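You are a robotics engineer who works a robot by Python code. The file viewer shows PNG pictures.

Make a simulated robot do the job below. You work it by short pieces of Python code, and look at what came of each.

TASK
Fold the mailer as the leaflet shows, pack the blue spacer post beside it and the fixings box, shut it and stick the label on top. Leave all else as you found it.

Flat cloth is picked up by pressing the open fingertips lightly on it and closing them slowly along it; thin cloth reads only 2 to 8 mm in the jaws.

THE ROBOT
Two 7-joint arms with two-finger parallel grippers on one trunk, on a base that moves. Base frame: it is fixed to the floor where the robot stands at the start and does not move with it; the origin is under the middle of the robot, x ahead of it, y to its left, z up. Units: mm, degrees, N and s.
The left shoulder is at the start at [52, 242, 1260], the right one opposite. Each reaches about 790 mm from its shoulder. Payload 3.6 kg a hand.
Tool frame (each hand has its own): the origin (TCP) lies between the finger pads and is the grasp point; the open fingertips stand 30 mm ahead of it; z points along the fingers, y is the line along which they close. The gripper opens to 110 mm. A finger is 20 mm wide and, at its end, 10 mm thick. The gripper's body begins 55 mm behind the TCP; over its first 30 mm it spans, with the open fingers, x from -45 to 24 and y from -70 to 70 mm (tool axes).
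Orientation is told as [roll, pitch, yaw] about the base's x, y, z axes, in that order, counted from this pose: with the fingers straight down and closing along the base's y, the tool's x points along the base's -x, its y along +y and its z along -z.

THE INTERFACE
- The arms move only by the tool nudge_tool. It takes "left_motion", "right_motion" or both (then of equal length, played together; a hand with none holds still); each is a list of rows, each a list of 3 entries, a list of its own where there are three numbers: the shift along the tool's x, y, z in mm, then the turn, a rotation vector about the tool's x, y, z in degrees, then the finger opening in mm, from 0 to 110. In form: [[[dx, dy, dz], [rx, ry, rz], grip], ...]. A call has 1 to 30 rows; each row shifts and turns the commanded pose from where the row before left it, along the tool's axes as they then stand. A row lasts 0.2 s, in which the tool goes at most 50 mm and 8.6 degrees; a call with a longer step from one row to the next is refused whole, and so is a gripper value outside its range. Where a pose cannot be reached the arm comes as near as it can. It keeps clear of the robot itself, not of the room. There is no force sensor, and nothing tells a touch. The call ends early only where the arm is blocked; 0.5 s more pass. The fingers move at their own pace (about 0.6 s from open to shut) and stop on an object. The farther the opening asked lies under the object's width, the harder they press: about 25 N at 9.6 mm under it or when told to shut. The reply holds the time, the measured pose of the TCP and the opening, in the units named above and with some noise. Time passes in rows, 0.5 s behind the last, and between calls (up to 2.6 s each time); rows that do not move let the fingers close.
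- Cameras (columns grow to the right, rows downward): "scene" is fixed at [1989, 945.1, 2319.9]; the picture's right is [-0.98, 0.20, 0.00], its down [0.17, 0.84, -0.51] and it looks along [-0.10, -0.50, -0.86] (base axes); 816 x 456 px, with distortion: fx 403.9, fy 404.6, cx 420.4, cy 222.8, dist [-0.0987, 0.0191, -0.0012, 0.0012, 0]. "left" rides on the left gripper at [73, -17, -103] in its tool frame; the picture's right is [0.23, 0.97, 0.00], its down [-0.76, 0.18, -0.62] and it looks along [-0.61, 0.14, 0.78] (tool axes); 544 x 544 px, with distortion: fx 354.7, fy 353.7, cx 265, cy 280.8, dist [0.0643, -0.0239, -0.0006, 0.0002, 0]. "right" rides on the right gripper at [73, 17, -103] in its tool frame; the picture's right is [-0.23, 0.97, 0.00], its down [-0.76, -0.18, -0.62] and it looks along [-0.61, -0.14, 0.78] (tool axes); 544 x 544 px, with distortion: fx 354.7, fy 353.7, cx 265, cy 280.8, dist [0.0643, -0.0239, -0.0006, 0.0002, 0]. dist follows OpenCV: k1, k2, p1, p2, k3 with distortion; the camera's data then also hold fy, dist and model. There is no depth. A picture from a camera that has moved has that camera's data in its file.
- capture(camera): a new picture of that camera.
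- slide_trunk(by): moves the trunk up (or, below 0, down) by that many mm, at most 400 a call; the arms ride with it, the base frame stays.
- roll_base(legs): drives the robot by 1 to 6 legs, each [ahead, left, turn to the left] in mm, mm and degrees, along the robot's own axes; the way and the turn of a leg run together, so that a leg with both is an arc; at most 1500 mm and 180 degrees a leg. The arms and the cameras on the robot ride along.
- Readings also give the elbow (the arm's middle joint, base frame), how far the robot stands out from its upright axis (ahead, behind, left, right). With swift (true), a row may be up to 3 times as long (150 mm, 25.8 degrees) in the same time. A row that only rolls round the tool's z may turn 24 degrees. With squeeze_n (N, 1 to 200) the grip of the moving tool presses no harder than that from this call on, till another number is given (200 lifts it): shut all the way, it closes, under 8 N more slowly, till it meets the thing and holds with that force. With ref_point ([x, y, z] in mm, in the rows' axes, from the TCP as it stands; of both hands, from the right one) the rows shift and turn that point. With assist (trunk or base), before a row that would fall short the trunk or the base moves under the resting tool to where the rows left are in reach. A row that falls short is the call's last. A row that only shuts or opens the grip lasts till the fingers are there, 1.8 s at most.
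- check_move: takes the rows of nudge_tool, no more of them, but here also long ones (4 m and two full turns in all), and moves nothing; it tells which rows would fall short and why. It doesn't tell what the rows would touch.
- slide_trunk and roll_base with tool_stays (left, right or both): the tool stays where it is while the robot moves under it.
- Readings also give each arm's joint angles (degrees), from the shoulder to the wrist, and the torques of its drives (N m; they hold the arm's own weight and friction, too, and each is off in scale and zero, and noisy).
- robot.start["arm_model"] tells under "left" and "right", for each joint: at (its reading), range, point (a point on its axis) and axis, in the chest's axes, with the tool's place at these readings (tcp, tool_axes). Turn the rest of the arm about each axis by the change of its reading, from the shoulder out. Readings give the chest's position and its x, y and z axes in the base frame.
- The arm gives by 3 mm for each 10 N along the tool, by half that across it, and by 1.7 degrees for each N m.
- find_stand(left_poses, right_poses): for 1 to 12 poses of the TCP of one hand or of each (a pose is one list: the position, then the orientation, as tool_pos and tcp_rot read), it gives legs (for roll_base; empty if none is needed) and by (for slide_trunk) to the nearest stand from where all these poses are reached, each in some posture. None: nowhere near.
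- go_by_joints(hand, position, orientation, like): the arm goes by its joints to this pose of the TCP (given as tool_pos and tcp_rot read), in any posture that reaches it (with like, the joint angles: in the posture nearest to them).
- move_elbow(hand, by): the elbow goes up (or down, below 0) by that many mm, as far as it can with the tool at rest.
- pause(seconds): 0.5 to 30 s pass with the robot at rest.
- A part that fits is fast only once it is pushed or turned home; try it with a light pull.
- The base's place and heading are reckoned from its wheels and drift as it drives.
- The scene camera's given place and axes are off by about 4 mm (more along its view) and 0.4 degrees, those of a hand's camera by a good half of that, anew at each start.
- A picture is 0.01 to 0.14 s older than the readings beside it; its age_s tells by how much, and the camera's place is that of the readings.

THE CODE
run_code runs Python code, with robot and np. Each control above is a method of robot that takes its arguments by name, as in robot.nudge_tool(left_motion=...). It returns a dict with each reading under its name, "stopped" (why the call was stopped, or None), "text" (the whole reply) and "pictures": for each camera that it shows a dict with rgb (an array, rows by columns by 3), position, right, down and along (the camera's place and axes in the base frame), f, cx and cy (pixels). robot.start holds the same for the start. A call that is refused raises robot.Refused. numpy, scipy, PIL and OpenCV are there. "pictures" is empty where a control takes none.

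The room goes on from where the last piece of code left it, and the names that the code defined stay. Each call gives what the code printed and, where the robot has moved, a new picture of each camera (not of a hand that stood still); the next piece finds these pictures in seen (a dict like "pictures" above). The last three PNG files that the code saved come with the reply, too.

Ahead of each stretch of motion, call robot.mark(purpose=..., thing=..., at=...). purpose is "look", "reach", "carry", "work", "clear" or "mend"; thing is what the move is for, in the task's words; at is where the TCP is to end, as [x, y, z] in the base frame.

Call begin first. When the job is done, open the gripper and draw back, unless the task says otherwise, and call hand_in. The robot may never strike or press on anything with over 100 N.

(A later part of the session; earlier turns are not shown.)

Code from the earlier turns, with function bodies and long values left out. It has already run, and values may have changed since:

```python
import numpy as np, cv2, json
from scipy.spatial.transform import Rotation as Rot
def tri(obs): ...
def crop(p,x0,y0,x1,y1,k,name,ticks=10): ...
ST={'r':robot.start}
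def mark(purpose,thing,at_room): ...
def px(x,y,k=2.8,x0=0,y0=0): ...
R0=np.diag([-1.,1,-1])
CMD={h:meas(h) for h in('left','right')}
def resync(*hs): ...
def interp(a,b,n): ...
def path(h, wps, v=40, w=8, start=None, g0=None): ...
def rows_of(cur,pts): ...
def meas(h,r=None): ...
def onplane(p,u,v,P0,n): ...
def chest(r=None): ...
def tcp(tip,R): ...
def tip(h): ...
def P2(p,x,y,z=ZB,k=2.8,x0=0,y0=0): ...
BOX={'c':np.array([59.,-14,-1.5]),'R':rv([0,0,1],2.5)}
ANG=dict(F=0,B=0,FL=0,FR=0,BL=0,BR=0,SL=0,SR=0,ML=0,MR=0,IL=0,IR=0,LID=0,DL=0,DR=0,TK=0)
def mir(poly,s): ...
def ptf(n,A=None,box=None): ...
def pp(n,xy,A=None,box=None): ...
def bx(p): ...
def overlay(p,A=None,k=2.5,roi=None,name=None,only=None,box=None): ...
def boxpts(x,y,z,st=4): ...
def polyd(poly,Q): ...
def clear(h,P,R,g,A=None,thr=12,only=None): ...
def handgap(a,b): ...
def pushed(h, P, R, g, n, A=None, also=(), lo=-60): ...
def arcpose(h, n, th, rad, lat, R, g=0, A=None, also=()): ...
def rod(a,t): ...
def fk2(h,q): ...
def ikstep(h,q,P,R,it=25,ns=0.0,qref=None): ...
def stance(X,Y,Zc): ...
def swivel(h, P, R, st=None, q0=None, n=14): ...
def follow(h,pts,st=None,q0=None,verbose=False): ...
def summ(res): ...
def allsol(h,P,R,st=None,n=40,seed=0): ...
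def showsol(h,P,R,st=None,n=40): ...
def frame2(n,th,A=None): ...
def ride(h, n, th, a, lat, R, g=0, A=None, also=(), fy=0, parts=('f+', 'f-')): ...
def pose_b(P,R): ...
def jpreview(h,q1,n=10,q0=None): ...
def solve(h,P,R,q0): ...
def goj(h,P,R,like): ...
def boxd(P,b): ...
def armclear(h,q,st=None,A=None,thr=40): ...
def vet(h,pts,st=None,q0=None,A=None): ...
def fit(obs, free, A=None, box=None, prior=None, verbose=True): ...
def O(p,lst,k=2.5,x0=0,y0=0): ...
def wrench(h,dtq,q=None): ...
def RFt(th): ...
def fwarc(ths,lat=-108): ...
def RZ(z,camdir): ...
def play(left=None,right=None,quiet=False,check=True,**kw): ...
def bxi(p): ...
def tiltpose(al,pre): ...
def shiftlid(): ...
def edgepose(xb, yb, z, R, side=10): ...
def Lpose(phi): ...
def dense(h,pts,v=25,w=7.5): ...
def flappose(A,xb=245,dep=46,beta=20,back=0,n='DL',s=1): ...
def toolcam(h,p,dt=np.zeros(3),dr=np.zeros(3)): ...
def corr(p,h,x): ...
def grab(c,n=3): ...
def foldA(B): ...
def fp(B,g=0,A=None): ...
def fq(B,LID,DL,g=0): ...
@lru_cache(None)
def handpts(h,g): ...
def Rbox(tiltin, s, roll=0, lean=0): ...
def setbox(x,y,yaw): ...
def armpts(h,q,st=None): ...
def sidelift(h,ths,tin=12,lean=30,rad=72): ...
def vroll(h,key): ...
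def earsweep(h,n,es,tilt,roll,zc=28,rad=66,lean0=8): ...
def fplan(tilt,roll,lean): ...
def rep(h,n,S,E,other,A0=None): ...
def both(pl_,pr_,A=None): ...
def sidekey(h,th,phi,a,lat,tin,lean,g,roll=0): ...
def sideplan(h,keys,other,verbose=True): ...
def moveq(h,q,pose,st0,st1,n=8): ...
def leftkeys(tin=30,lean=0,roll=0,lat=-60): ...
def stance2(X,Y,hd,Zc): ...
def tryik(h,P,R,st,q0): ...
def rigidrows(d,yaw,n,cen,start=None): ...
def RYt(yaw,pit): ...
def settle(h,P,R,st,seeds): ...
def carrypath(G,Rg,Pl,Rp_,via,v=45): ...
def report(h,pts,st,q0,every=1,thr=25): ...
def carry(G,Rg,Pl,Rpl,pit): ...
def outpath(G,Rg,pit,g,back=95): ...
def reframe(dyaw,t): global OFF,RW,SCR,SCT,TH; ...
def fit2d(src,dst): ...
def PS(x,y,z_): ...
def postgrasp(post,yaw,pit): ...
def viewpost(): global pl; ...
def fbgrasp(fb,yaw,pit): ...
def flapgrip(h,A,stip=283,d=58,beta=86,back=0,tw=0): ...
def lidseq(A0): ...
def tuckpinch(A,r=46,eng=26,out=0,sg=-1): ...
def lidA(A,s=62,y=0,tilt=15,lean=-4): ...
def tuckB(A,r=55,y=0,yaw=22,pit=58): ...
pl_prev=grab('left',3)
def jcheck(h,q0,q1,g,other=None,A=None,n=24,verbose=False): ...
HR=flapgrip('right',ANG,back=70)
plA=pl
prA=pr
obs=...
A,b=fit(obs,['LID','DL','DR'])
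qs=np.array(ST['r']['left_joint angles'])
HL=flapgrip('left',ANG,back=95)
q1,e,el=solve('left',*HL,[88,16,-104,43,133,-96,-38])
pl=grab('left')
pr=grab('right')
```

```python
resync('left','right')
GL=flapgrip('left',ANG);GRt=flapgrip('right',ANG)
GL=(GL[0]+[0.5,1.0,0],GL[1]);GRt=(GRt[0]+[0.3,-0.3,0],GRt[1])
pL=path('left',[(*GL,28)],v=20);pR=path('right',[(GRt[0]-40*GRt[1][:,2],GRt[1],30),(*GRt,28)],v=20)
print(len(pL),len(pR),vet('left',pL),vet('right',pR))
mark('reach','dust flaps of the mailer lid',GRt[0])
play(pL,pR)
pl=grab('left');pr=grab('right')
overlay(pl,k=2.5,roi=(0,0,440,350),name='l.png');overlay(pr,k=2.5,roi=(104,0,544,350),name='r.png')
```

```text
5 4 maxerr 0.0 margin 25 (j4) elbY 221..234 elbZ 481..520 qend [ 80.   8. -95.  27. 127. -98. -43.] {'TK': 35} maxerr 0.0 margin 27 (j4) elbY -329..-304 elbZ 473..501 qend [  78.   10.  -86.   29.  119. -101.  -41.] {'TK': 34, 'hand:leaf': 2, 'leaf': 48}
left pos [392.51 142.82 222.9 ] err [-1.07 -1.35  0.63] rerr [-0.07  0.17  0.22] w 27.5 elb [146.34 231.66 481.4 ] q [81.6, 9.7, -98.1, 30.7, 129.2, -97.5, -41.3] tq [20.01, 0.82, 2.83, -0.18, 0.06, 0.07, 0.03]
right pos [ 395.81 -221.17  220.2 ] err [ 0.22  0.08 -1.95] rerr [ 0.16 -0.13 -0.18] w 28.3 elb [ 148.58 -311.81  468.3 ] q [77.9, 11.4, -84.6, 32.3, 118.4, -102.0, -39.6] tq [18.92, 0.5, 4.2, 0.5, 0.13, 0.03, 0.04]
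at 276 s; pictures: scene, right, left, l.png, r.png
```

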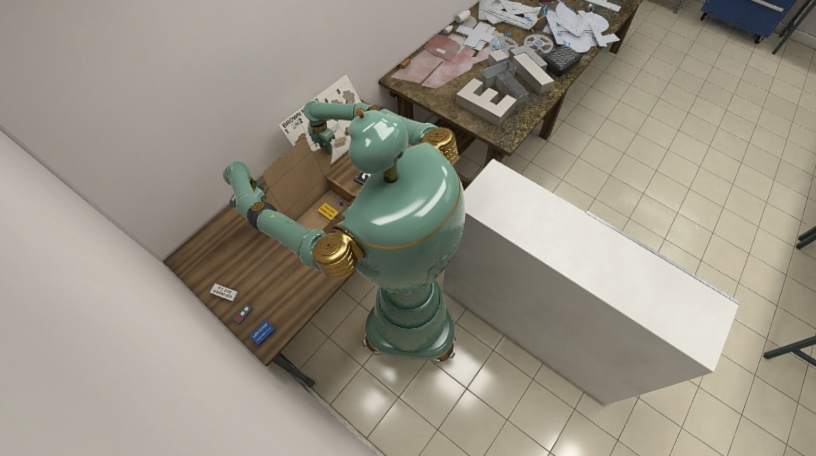

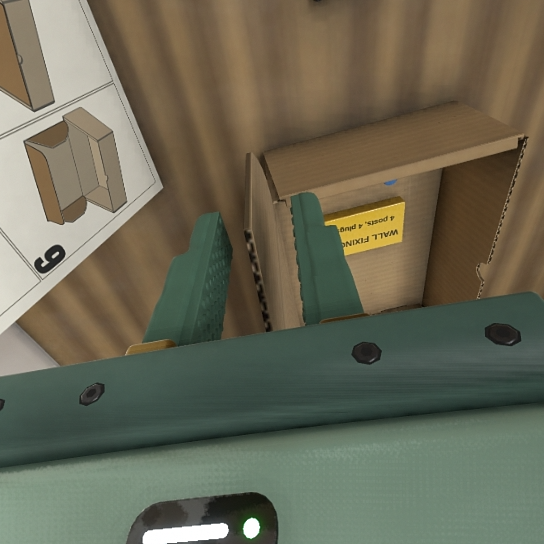

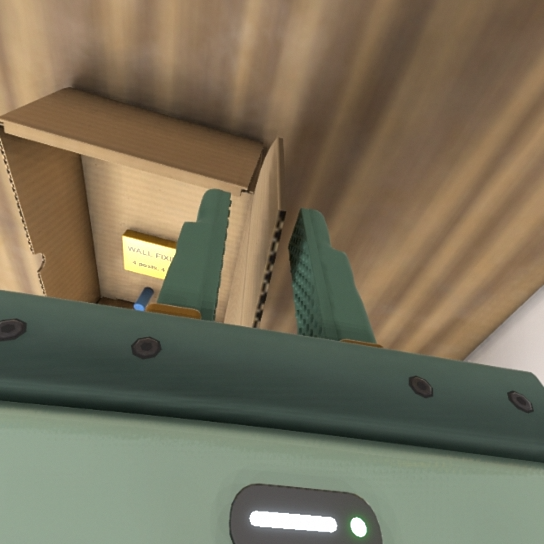

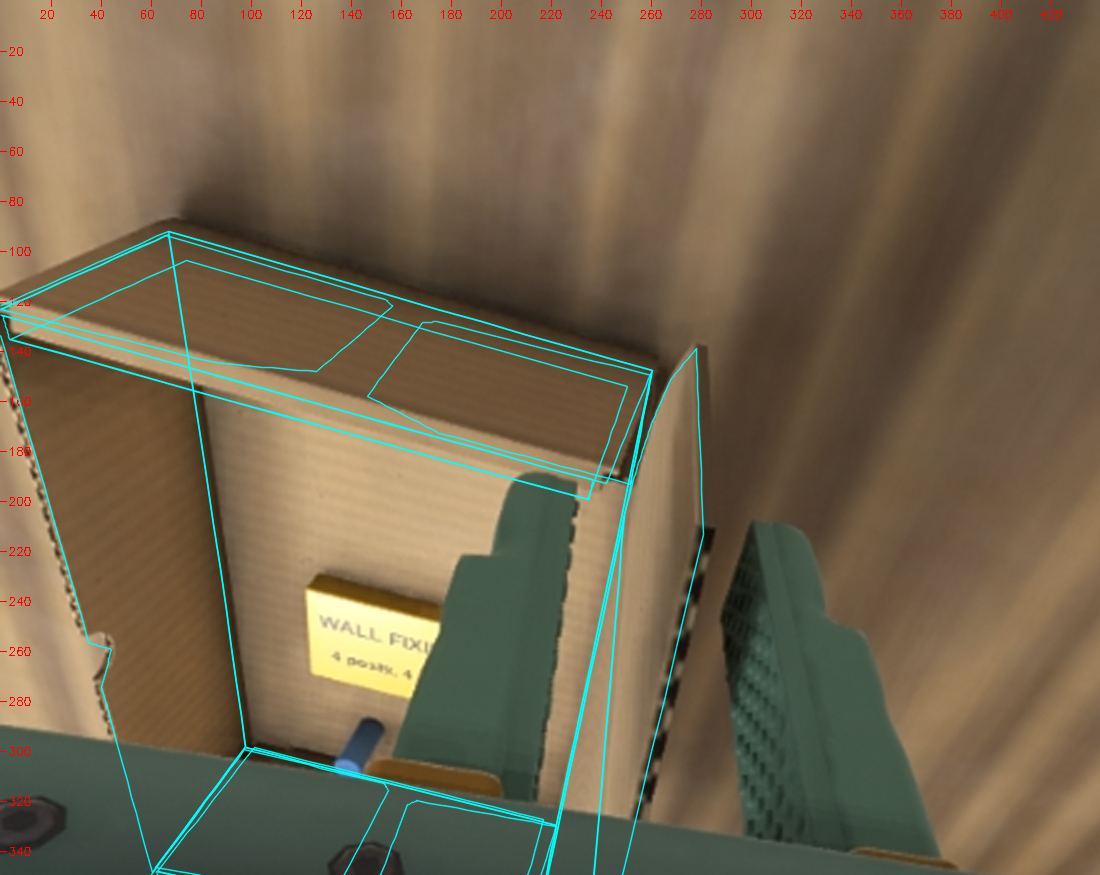

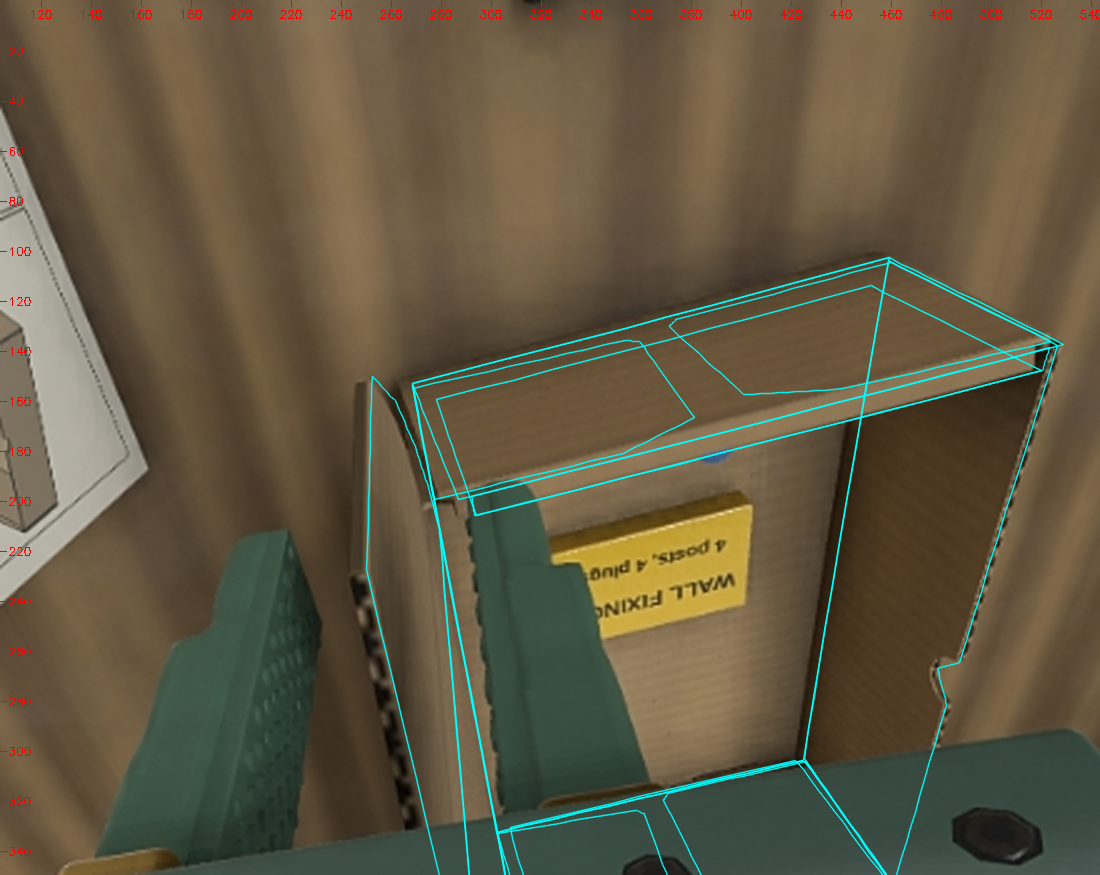

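```python
resync('left','right')
mark('work','dust flaps of the mailer lid',flapgrip('right',dict(ANG,DR=96))[0])
play([(CMD['left'][0],CMD['left'][1],0)],[(CMD['right'][0],CMD['right'][1],0)],squeeze_n=16)
REL={}
for h in('left','right'):
    P,R=meas(h);Rn,T=ptf('D'+h[0].upper());REL[h]=(Rn.T@(P-T),Rn.T@R);print(h,REL[h][0],Rot.from_matrix(REL[h][1].T@(Rn.T@flapgrip(h,ANG)[1])).as_rotvec(degrees=True))
def held(h,A,f=1,dz=0):
    Rn,T=ptf('D'+h[0].upper(),A);p=REL[h][0].copy();p[2]*=(1-f);return T+Rn@p+[0,0,dz],Rn@REL[h][1]
A0=dict(ANG);S1=[(dict(A0,DL=A0['DL']+(96-A0['DL'])*t,DR=A0['DR']+(96-A0['DR'])*t),t) for t in np.linspace(0,1,17)[1:]]
pL=[(*held('left',A,t,-1*t),0) for A,t in S1];pR=[(*held('right',A,t,-1*t),0) for A,t in S1]
print(vet('left',pL),vet('right',pR))
print(robot.check_move(left_motion=rows_of(CMD['left'],pL),right_motion=rows_of(CMD['right'],pR))['text'])
print(ST['r']['left_width'],ST['r']['right_width'])
```

```text
left pos [392.82 142.57 223.2 ] err [ 0.31 -0.25  0.3 ] rerr [ 0.2  -0.2   0.01] w 2.3 elb [144.92 229.59 482.3 ] q [81.7, 9.8, -98.1, 31.2, 128.9, -97.3, -40.9] tq [19.67, -0.18, 3.03, -0.16, 0.16, 0.09, 0.03]
right pos [ 395.36 -220.94  220.6 ] err [-0.45  0.24  0.4 ] rerr [-0.1   0.1  -0.19] w 2.6 elb [ 147.09 -311.11  465.7 ] q [78.0, 11.3, -84.5, 32.2, 118.4, -102.3, -39.3] tq [19.87, -0.34, 3.92, 1.07, 0.21, 0.13, -0.03]
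left [313.81 181.48   0.37] [ 0.05 -0.1   0.24]
right [ 311.4  -182.09   -0.28] [-0.06  0.1  -0.36]
maxerr 0.0 margin 28 (j3) elbY 245..288 elbZ 485..538 qend [  94.   14. -119.   66.  129.  -80.   76.] {'TK': 25} maxerr 0.0 margin 36 (j4) elbY -377..-327 elbZ 468..501 qend [  86.   18. -103.   67.  119.  -90.   83.] {'leaf': 52, 'TK': 26, 'hand:leaf': 9}
every row is in reach
2.3 2.6
at 279 s; pictures: scene, right, left
```

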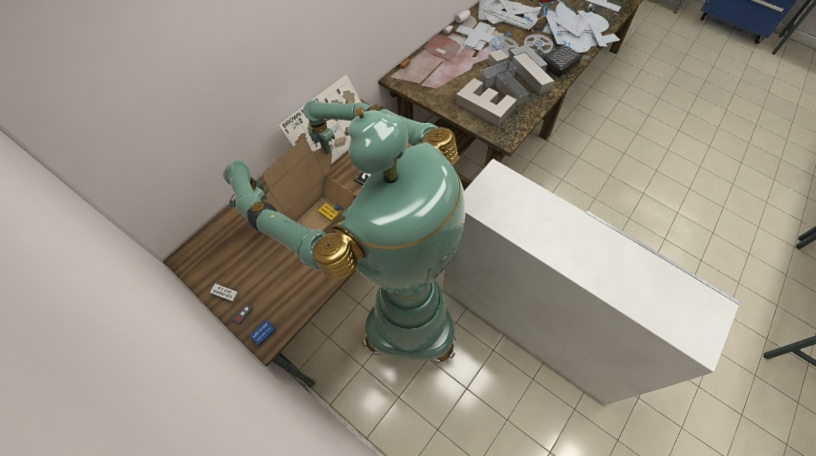

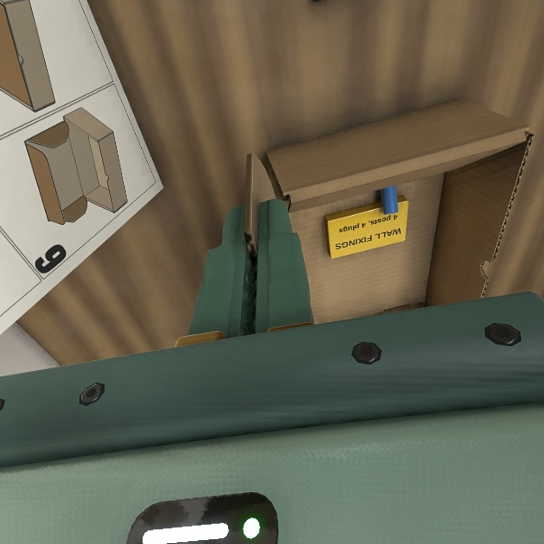

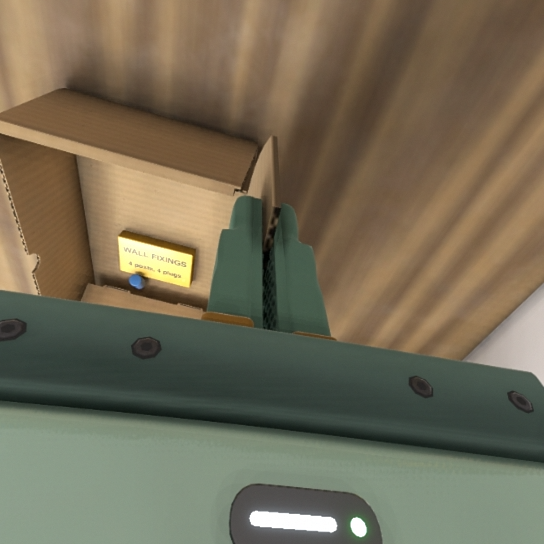

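```python
pl_b=pl;pr_b=pr
pl=grab('left');pr=grab('right');ps=grab('scene')
overlay(pl,k=3.5,roi=(0,70,300,340),name='l.png',only=['floor','F','SL','SR']);overlay(pr,k=3.5,roi=(240,80,544,340),name='r.png',only=['floor','F','SL','SR'])
crop(ps,250,140,390,260,8,'s.png',ticks=20);
```

```text
at 279 s; pictures: l.png, r.png, s.png
```

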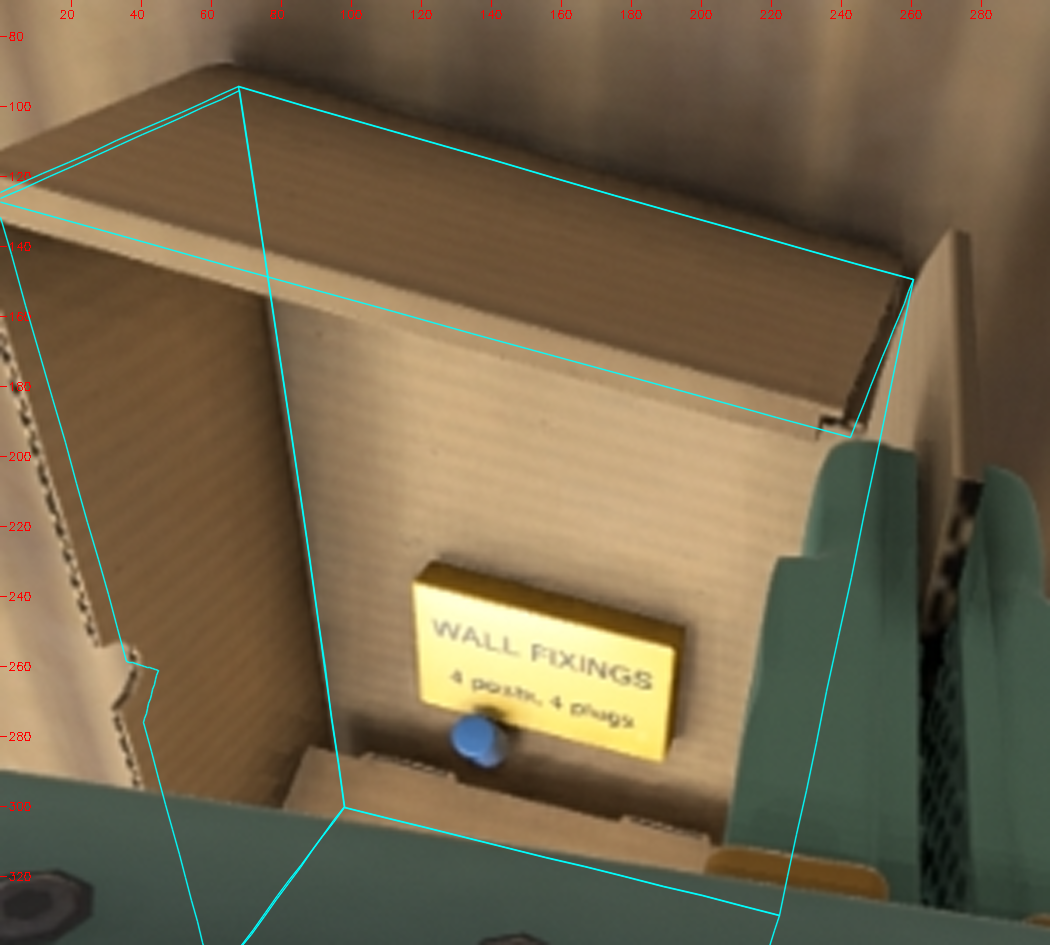

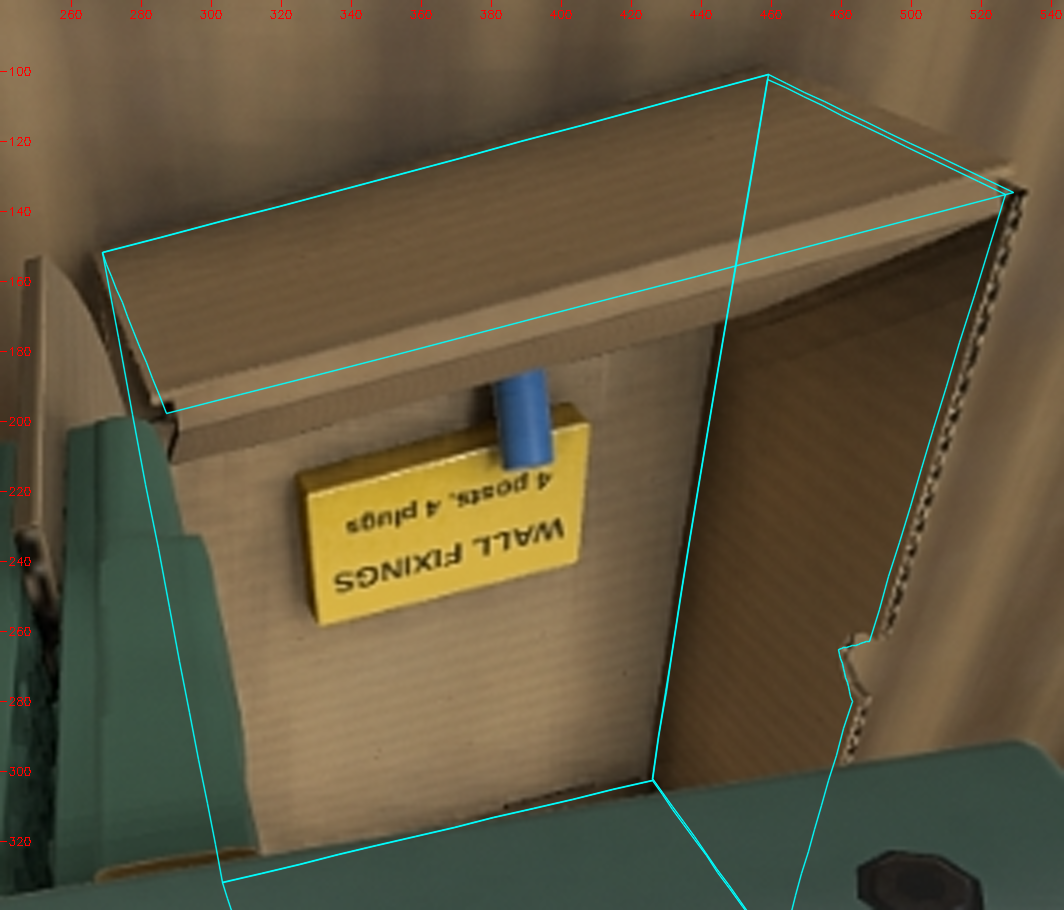

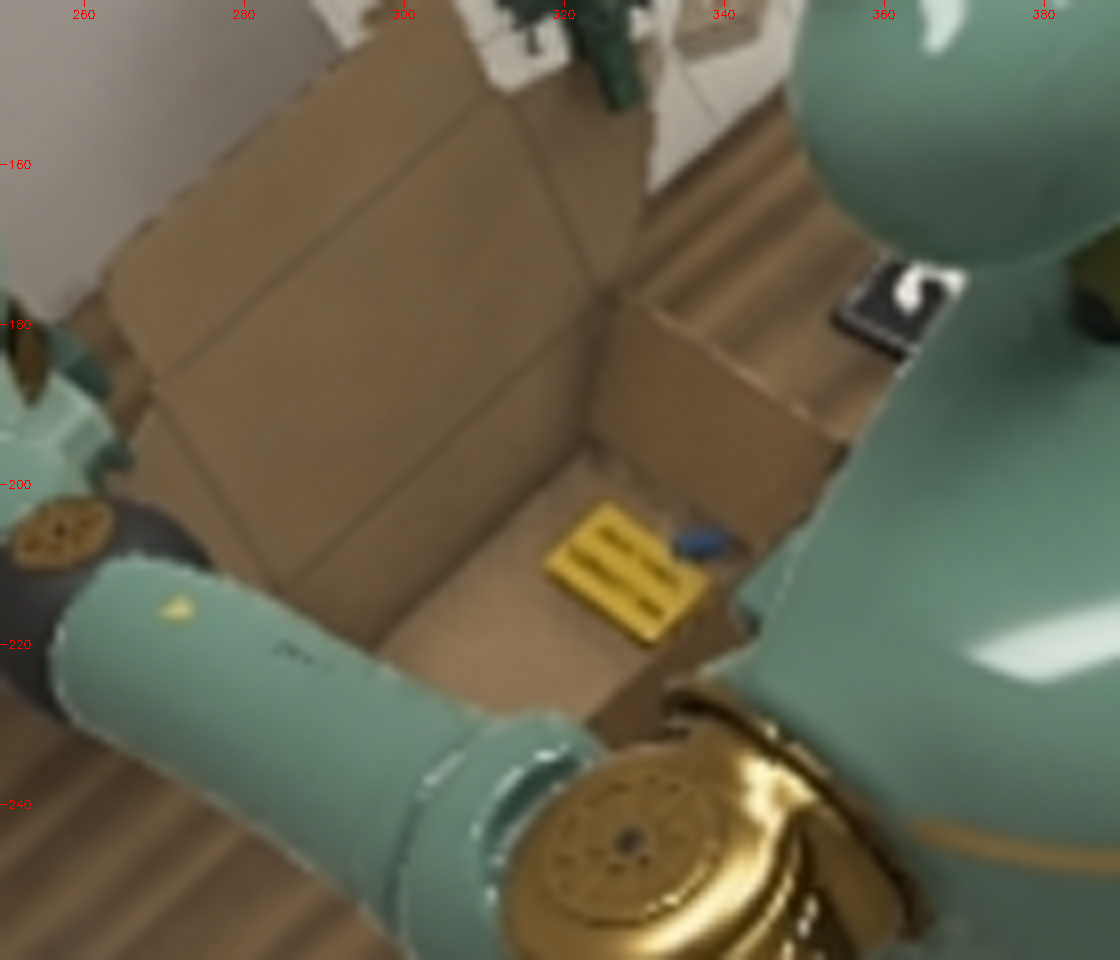

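```python
import linecache
print(flapgrip.__code__.co_filename)
ks=[k for k in linecache.cache if not k.startswith('/usr') and 'site-packages' not in k]
print(len(ks),ks[:5],ks[-5:])
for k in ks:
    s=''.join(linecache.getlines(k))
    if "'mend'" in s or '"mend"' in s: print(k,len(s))
```

```text
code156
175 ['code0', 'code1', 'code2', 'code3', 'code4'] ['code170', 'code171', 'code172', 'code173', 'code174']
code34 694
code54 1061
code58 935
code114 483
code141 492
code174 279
at 279 s; pictures: none, as the robot has not moved
```

```python
pl=grab('left',6);pr=grab('right',6)
crop(pl,70,220,230,330,7,'l.png',10);crop(pr,270,150,450,330,6,'r.png',10);
```

```text
at 279 s; pictures: l.png, r.png
```

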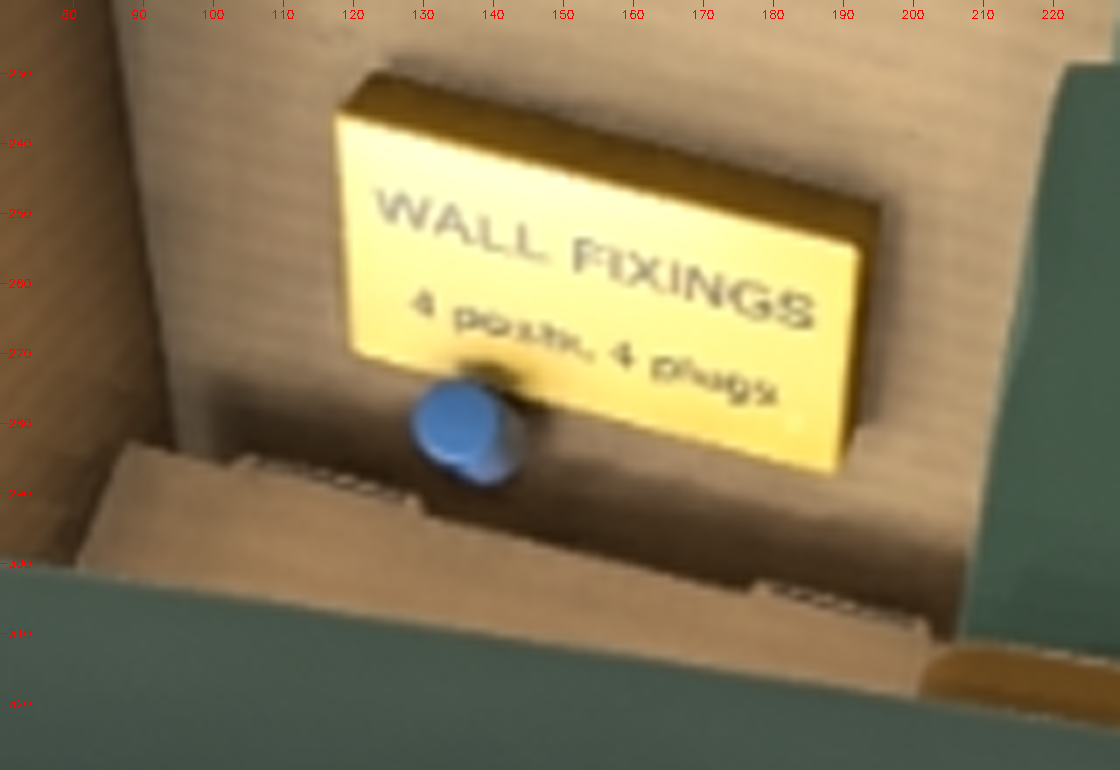

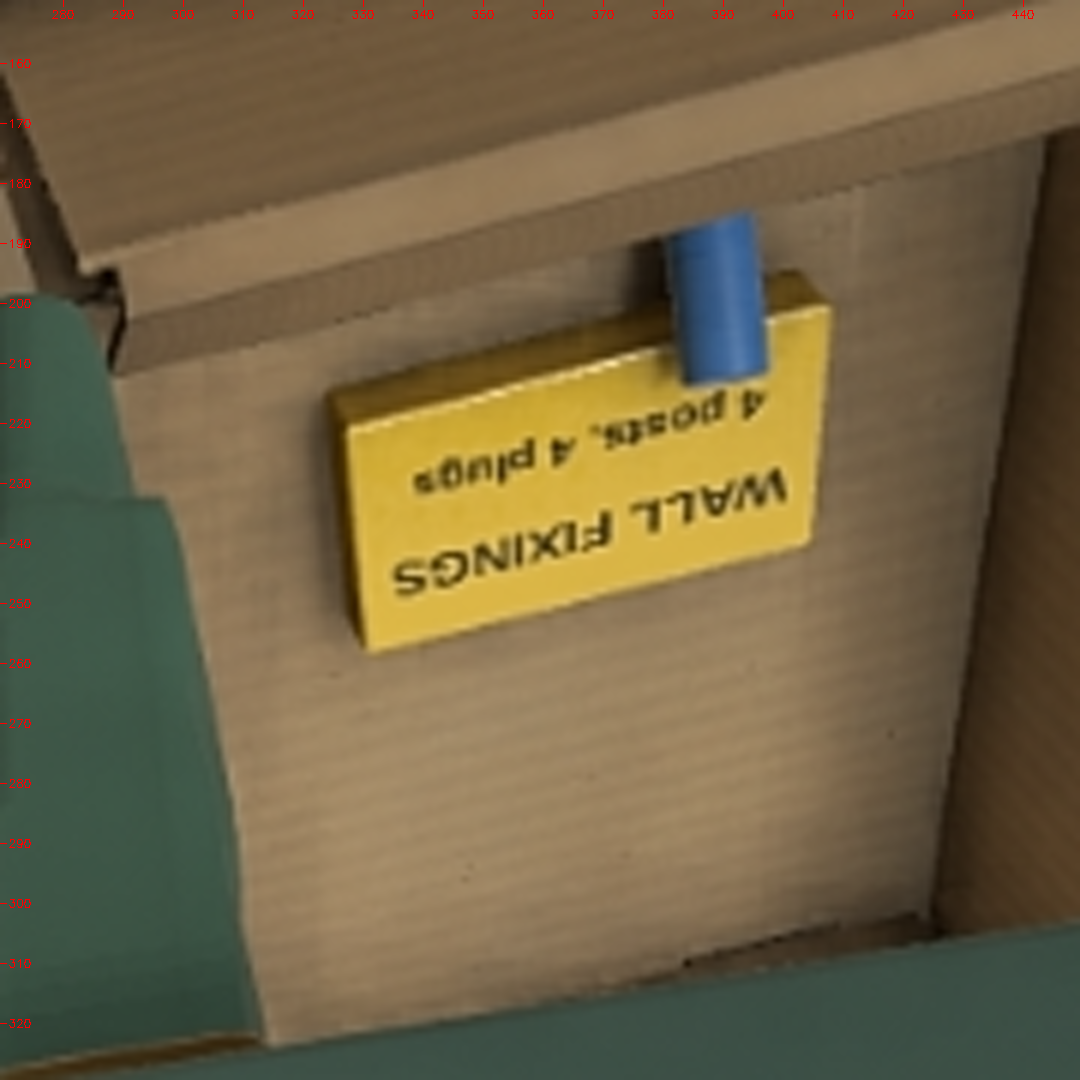

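```python
crop(pl_prev,140,90,340,180,6,'a.png',10);crop(plA,250,60,410,200,7,'b.png',10);crop(prA,290,250,450,335,7,'c.png',10);
obs=O(pl,[('floor',(-87,131),(228,68)),('SL',(87,220),(848,412)),('F',(-164,0),(133,655)),('F',(-174,11),(102,645))],3.5,0,70)+O(pr,[('floor',(-87,-131),(765,68)),('SR',(-87,-220),(1010,170)),('SR',(87,-220),(158,395)),('F',(-164,0),(843,640))],3.5,240,80)
A,b=fit(obs,['x','y','yaw','SR','F'])
o2=O(pl,[('IR',(-79.8,-311.5),(128,443))],7,70,220)
A2,_=fit(o2,['IR'],dict(A,MR=72),b)
Rn,T=ptf('IR',A2,b)
for uv in((128,443),(245,455),(235,467),(418,495),(420,513),(755,580),(750,596),(925,620),(928,640)):
    print(uv,Rn.T@(onplane(pl,*px(*uv,7,70,220),T,Rn[:,2])-T))
print(b['R'].T@(pp('IR',(0,-311.5),A2,b)-b['c']))
```

```text
{'x': 280.0, 'y': -35.2, 'yaw': 0.8, 'SR': 84.7, 'F': 86.5} res [0.75 0.55 1.18 0.22 6.05 1.33 1.22 4.69]
{'IR': 70.7} res [1.59]
(128, 443) [ -80.18 -313.41   -0.  ]
(245, 455) [ -61.04 -316.08   -0.  ]
(235, 467) [ -62.05 -313.69   -0.  ]
(418, 495) [ -31.34 -316.37   -0.  ]
(420, 513) [ -30.15 -313.45   -0.  ]
(755, 580) [  27.89 -315.81   -0.  ]
(750, 596) [  27.79 -312.91   -0.  ]
(925, 620) [  58.08 -316.04   -0.  ]
(928, 640) [  59.49 -312.79   -0.  ]
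Traceback (most recent call last):
  File "code178", line 10, in <module>
    print(b['R'].T@(pp('IR',(0,-311.5),A2,b)-b['c']))
          ~~~~~~~~^^~~~~~~~~~~~~~~~~~~~~~~~~~~~~~~~~
ValueError: matmul: Input operand 1 has a mismatch in its core dimension 0, with gufunc signature (n?,k),(k,m?)->(n?,m?) (size 1 is different from 3)
at 279 s; pictures: a.png, b.png, c.png
```

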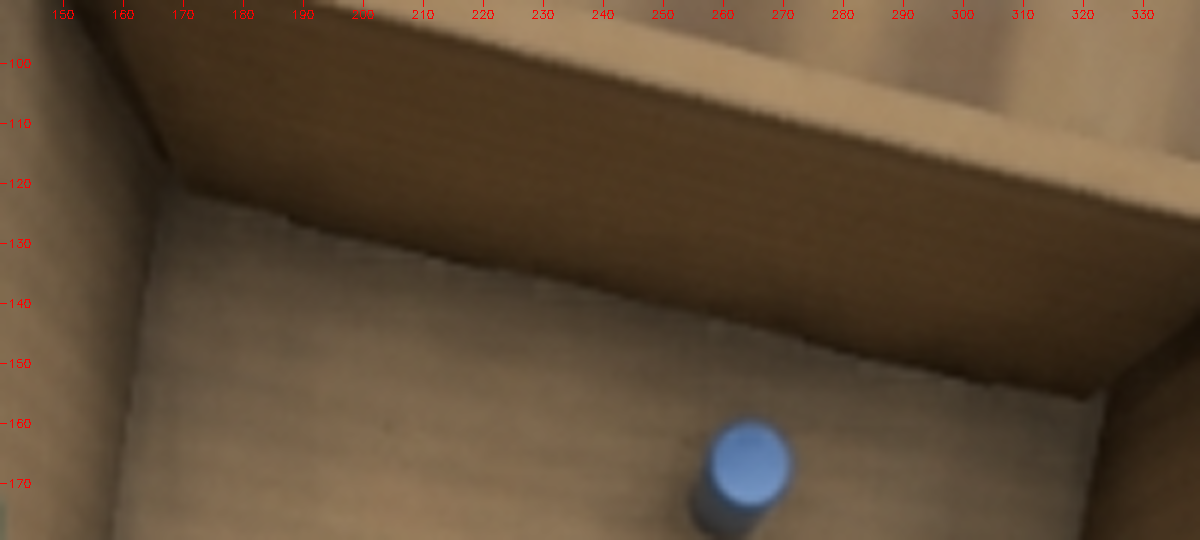

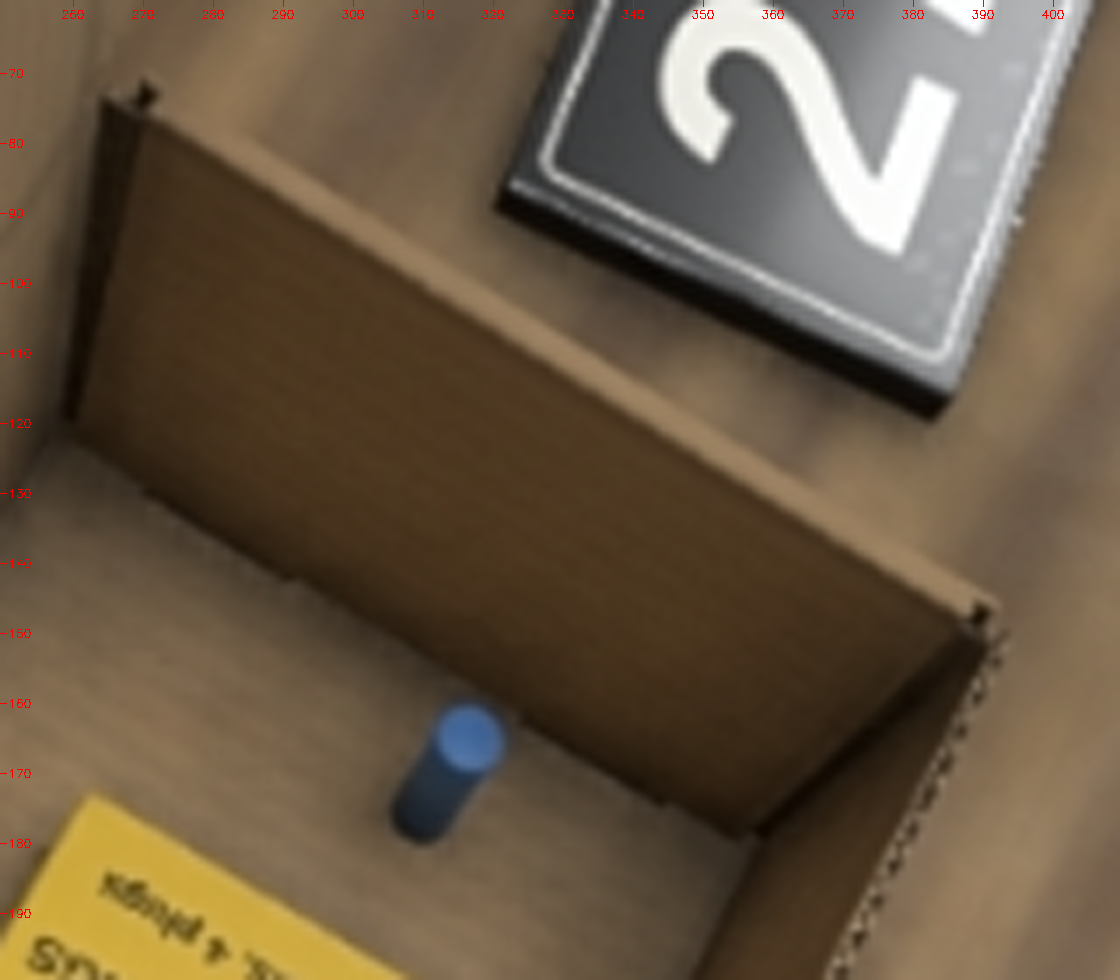

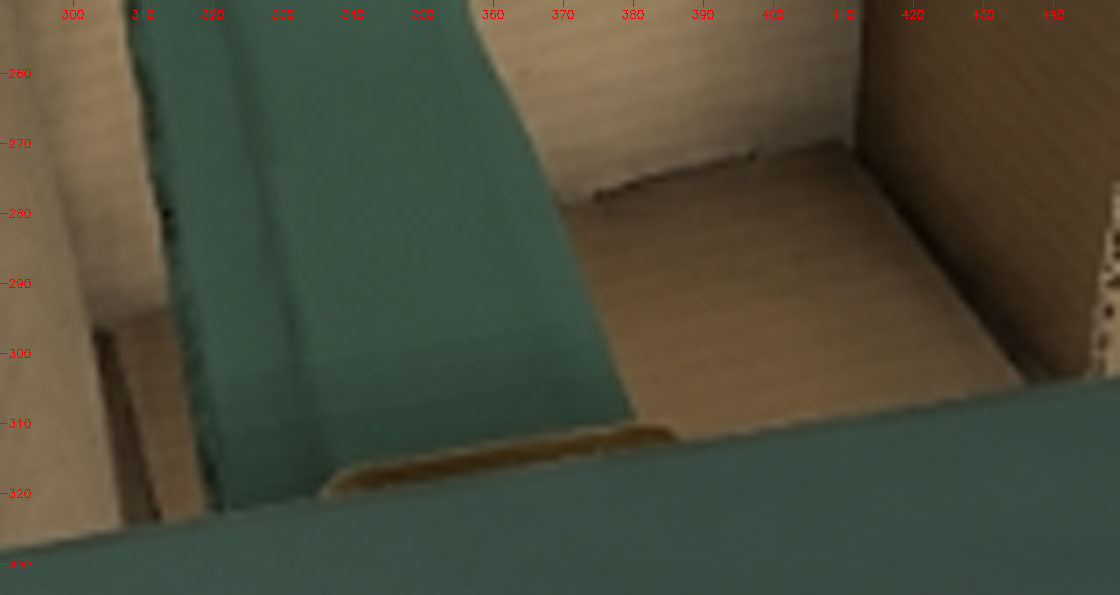

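```python
for uv in((158,395),(1010,168),(178,425),(1010,195)): print(P2(pr,*uv,88.5,3.5,240,80))
for uv in((158,397),(1005,172)): print('before',P2(pr_b,*uv,88.5,3.5,240,80))
print('floor',P2(pr,765,66,-2,3.5,240,80),P2(pr,95,255,-2,3.5,240,80),P2(pl,228,64,-2,3.5,0,70),P2(pl,903,262,-2,3.5,0,70))
print('post',tri([(pl,*px(457,420,7,70,220)),(pr,*px(725,378,6,270,150))]))
setbox(278.6,-39.3,0.5)
Asp=dict(ANG,MR=72,IR=78)
c=CMD['right'];Rw=BOX['R']@R0
W=bx([8,-127.5,0]);W[2]=0
up=c[0]-48*c[1][:,2]
Rs=interp(c,(c[0],Rw),10)
pR=path('right',[(c[0],c[1],24),(up,c[1],24),(up+[-50,14,0],Rs[3][1],36),(W+[0,0,150],Rw,40)],v=25,w=8.4)
res=report('right',pR,chest(),None,1,thr=22)
pD=path('right',[(W+[0,0,25],Rw,40)],start=pR[-1][:2],g0=40,v=25)
res=report('right',pD,chest(),res[-1][4],1,thr=22)
```

```text
[ 369.01 -175.27   88.5 ]
[ 197.31 -176.82   88.5 ]
[ 365.93 -167.41   88.5 ]
[ 195.54 -171.07   88.5 ]
before [ 368.62 -176.13   88.5 ]
before [ 198.68 -178.09   88.5 ]
floor [ 194.92 -172.89   -2.  ] [ 369.56 -169.68   -2.  ] [191.17  96.03  -2.  ] [363.41  95.59  -2.  ]
post (array([258.44, -87.79,  22.13]), [1.8, 1.8])
[ 396. -221.  220.] 0 [  78.   11.  -84.   31.  118. -102.  -40.] [ 148. -308.  468.] {} {'f+:DR': 9.4, 'f-:DR': 12.4}
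[ 399. -223.  244.] 0 [  80.   12.  -84.   33.  120. -105.  -38.] [ 150. -315.  479.] {} {'f+:DR': 9.4, 'f-:DR': 12.4}
[ 402. -225.  268.] 0 [  82.   12.  -83.   34.  122. -109.  -36.] [ 152. -318.  491.] {} {'f+:DR': 12.5, 'f-:DR': 15.1}
[ 392. -222.  268.] 0 [  82.   17.  -85.   44.  122. -107.  -24.] [ 148. -342.  490.] {} {'f-:DR': 12.4}
[ 382. -219.  268.] 0 [  82.   20.  -86.   51.  122. -105.  -13.] [ 144. -359.  491.] {} {'f-:DR': 5.4}
[ 372. -216.  268.] 0 [  83.   23.  -88.   57.  122. -103.   -3.] [ 140. -373.  493.] {} {'f-:DR': 4.5}
[ 362. -213.  268.] 0 [  83.   25.  -89.   63.  121. -101.    7.] [ 137. -384.  495.] {} {'f-:DR': 7.5}
[ 352. -211.  268.] 0 [ 84.  27. -91.  68. 120. -99.  16.] [ 134. -394.  498.] {} {'f-:DR': 16.6}
[ 343. -204.  251.] 0 [ 83.  27. -93.  71. 118. -95.  25.] [ 132. -396.  493.] {} {'f-:DR': 21.1}
[ 334. -198.  234.] 0 [ 82.  27. -95.  73. 115. -92.  34.] [ 131. -397.  487.] {} {}
[ 325. -192.  217.] 0 [ 81.  27. -97.  75. 112. -89.  44.] [ 130. -396.  482.] {} {}
[ 315. -186.  200.] 0 [ 80.  27. -99.  77. 109. -86.  53.] [ 129. -394.  476.] {} {}
[ 306. -179.  184.] 0 [  79.   26. -100.   78.  106.  -84.   63.] [ 129. -390.  470.] {} {}
[ 297. -173.  167.] 0 [  78.   25. -102.   78.  104.  -82.   72.] [ 129. -385.  463.] {} {}
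[ 288. -167.  150.] 0 [  77.   24. -104.   79.  101.  -80.   82.] [ 129. -379.  456.] {} {}
[ 288. -167.  125.] 0 [  74.   22. -104.   75.   99.  -77.   79.] [ 127. -372.  441.] {} {'f+:MR': 17.8, 'f+:IR': 17.8, 'f-:SR': 17.3, 'f-:MR': 17.3}
[ 288. -167.  100.] 0 [  71.   21. -104.   71.   97.  -75.   77.] [ 123. -362.  426.] {} {'f+:BR': 21.5, 'f+:MR': 16.0, 'f+:IR': 16.0, 'f-:BR': 16.5, 'f-:FR': 17.3, 'f-:SR': 15.5, 'f-:MR': 15.5, 'f-:IR': 22.0}
[ 288. -167.   75.] 0 [  68.   19. -104.   65.   96.  -72.   74.] [ 119. -352.  411.] {} {'f+:BR': 21.5, 'f+:FR': 21.9, 'f+:MR': 16.0, 'f+:IR': 16.0, 'f-:BR': 16.5, 'f-:FR': 17.0, 'f-:SR': 15.5, 'f-:MR': 15.5, 'f-:IR': 22.0}
[ 288. -167.   50.] 0 [  65.   16. -104.   60.   95.  -69.   70.] [ 115. -339.  395.] {} {'f+:floor': 21.0, 'f+:BR': 21.5, 'f+:FR': 21.9, 'f+:MR': 16.0, 'f+:IR': 16.0, 'f-:BR': 16.5, 'f-:FR': 17.0, 'f-:SR': 15.5, 'f-:MR': 15.5, 'f-:IR': 22.0, 'body:BR': 21.5, 'body:SR': 17.0, 'body:MR': 17.0, 'body:IR': 17.0}
[ 288. -167.   25.] 0 [  62.   13. -104.   52.   94.  -66.   65.] [ 108. -323.  380.] {} {'f+:floor': -0.6, 'f+:BR': 21.5, 'f+:FR': 21.9, 'f+:MR': 16.1, 'f+:IR': 16.0, 'f+:table': -2.5, 'f-:floor': 15.5, 'f-:BR': 16.5, 'f-:FR': 17.0, 'f-:SR': 15.5, 'f-:MR': 15.6, 'f-:IR': 22.0, 'f-:table': -2.5, 'body:BR': -0.8, 'body:FR': 7.1, 'body:SR': -0.2, 'body:MR': 0.8, 'body:IR': -0.7}
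at 279 s; pictures: none, as the robot has not moved
```

```python
resync('right');c=CMD['right']
W=np.array([288,-166.5,0])
up=c[0]-52*c[1][:,2]
Rs=interp(c,(c[0],Rw),10)
pR=[(c[0],c[1],9),(c[0],c[1],18)]+path('right',[(up,c[1],28),(up+[-50,14,0],Rs[3][1],40),(W+[0,1,128],Rw,44)],v=28,w=8.4,g0=28)
print(len(pR),min(min(clear('right',*x,thr=30).values(),default=99) for x in pR[4:]))
mark('mend','right side wall of the mailer',pR[-1][0])
play(None,pR)
pr=grab('right');pl=grab('left')
overlay(pr,Asp,k=2.5,roi=(104,0,544,350),name='r.png');
```

```text
16 8.5
right pos [ 287.86 -167.4   129.4 ] err [-0.14 -1.9   1.4 ] rerr [ 0.3  -0.2   0.33] w 43.8 elb [ 128.12 -372.87  450.4 ] q [75.4, 22.7, -106.2, 76.2, 99.7, -75.6, 79.5] tq [16.29, 0.29, 6.47, 0.52, -0.06, 0.09, -0.13]
at 283 s; pictures: scene, right, r.png
```

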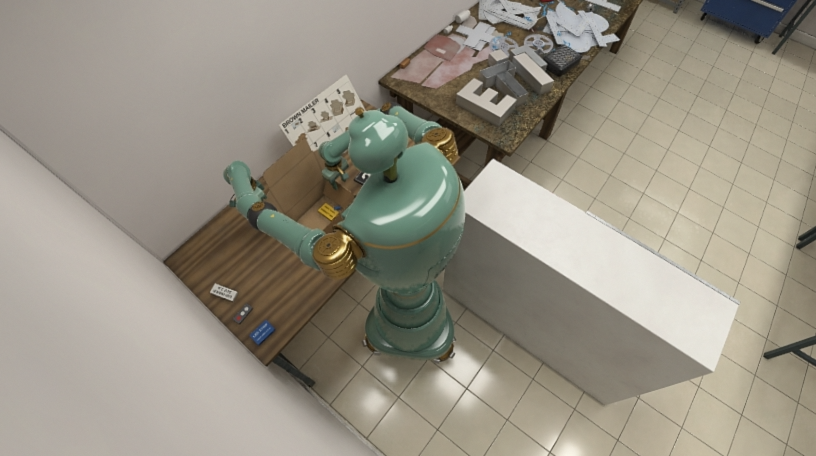

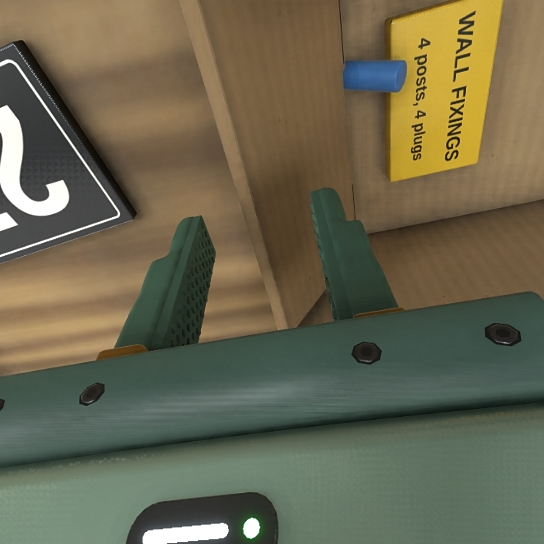

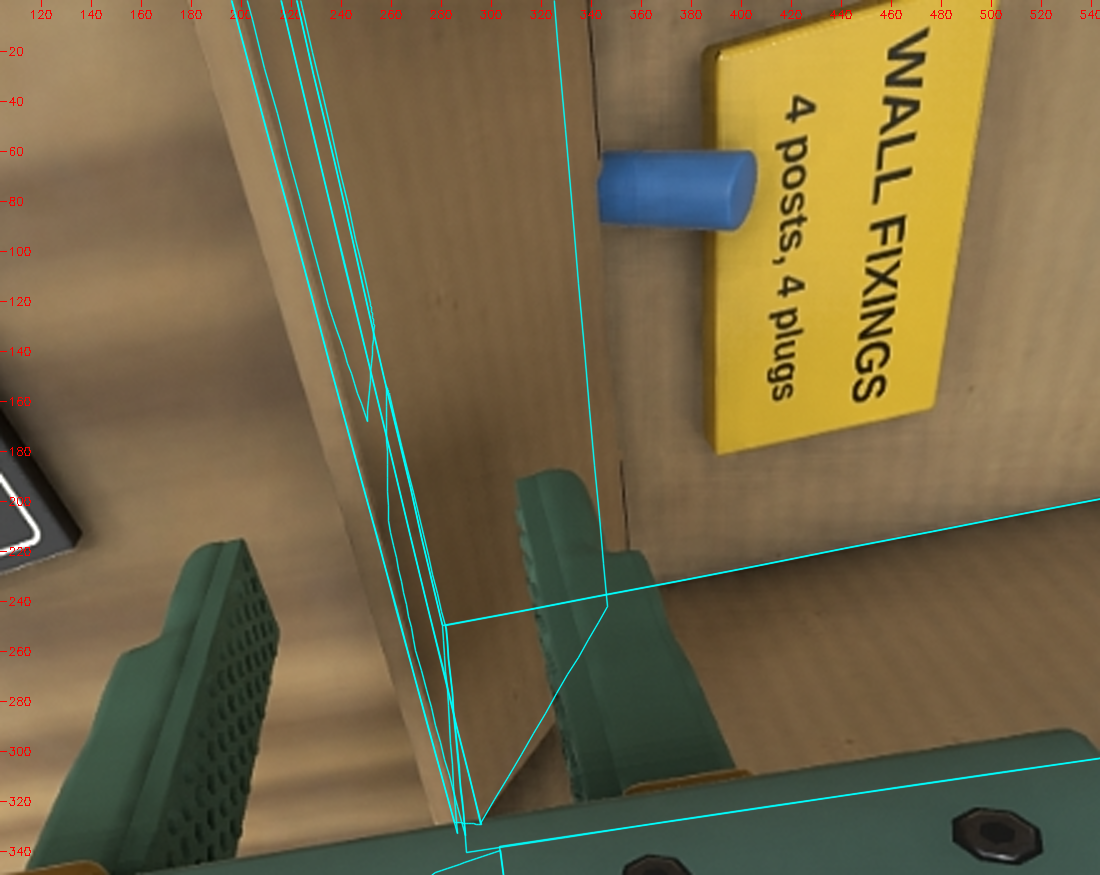

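```python
resync('right')
X=288
pR=path('right',[((X,-157.5,105),Rw,44),((X,-157,48),Rw,44)],v=22)
for y,g in((-158,44),(-160,37),(-162,30),(-164.5,23),(-166.5,17),(-167,11),(-167,0),(-167,0)): pR.append((np.array([X,y,48.]),Rw,g))
mark('mend','inner panel of the right side wall',[X,-167,34])
play(None,pR,squeeze_n=16)
pr=grab('right');pl=grab('left')
crop(pr,104,0,444,340,3,'r.png',20);crop(pl,60,220,240,330,6,'l.png',10);
```

```text
right pos [ 287.89 -167.04   46.  ] err [-0.11 -0.04 -2.  ] rerr [-0.2   0.3   0.13] w 8.8 elb [ 118.77 -333.46  396.6 ] q [65.7, 15.2, -106.4, 58.1, 96.3, -67.3, 68.6] tq [15.83, -0.88, 6.03, 0.46, 0.06, 0.09, -0.06]
at 286 s; pictures: scene, right, r.png, l.png
```

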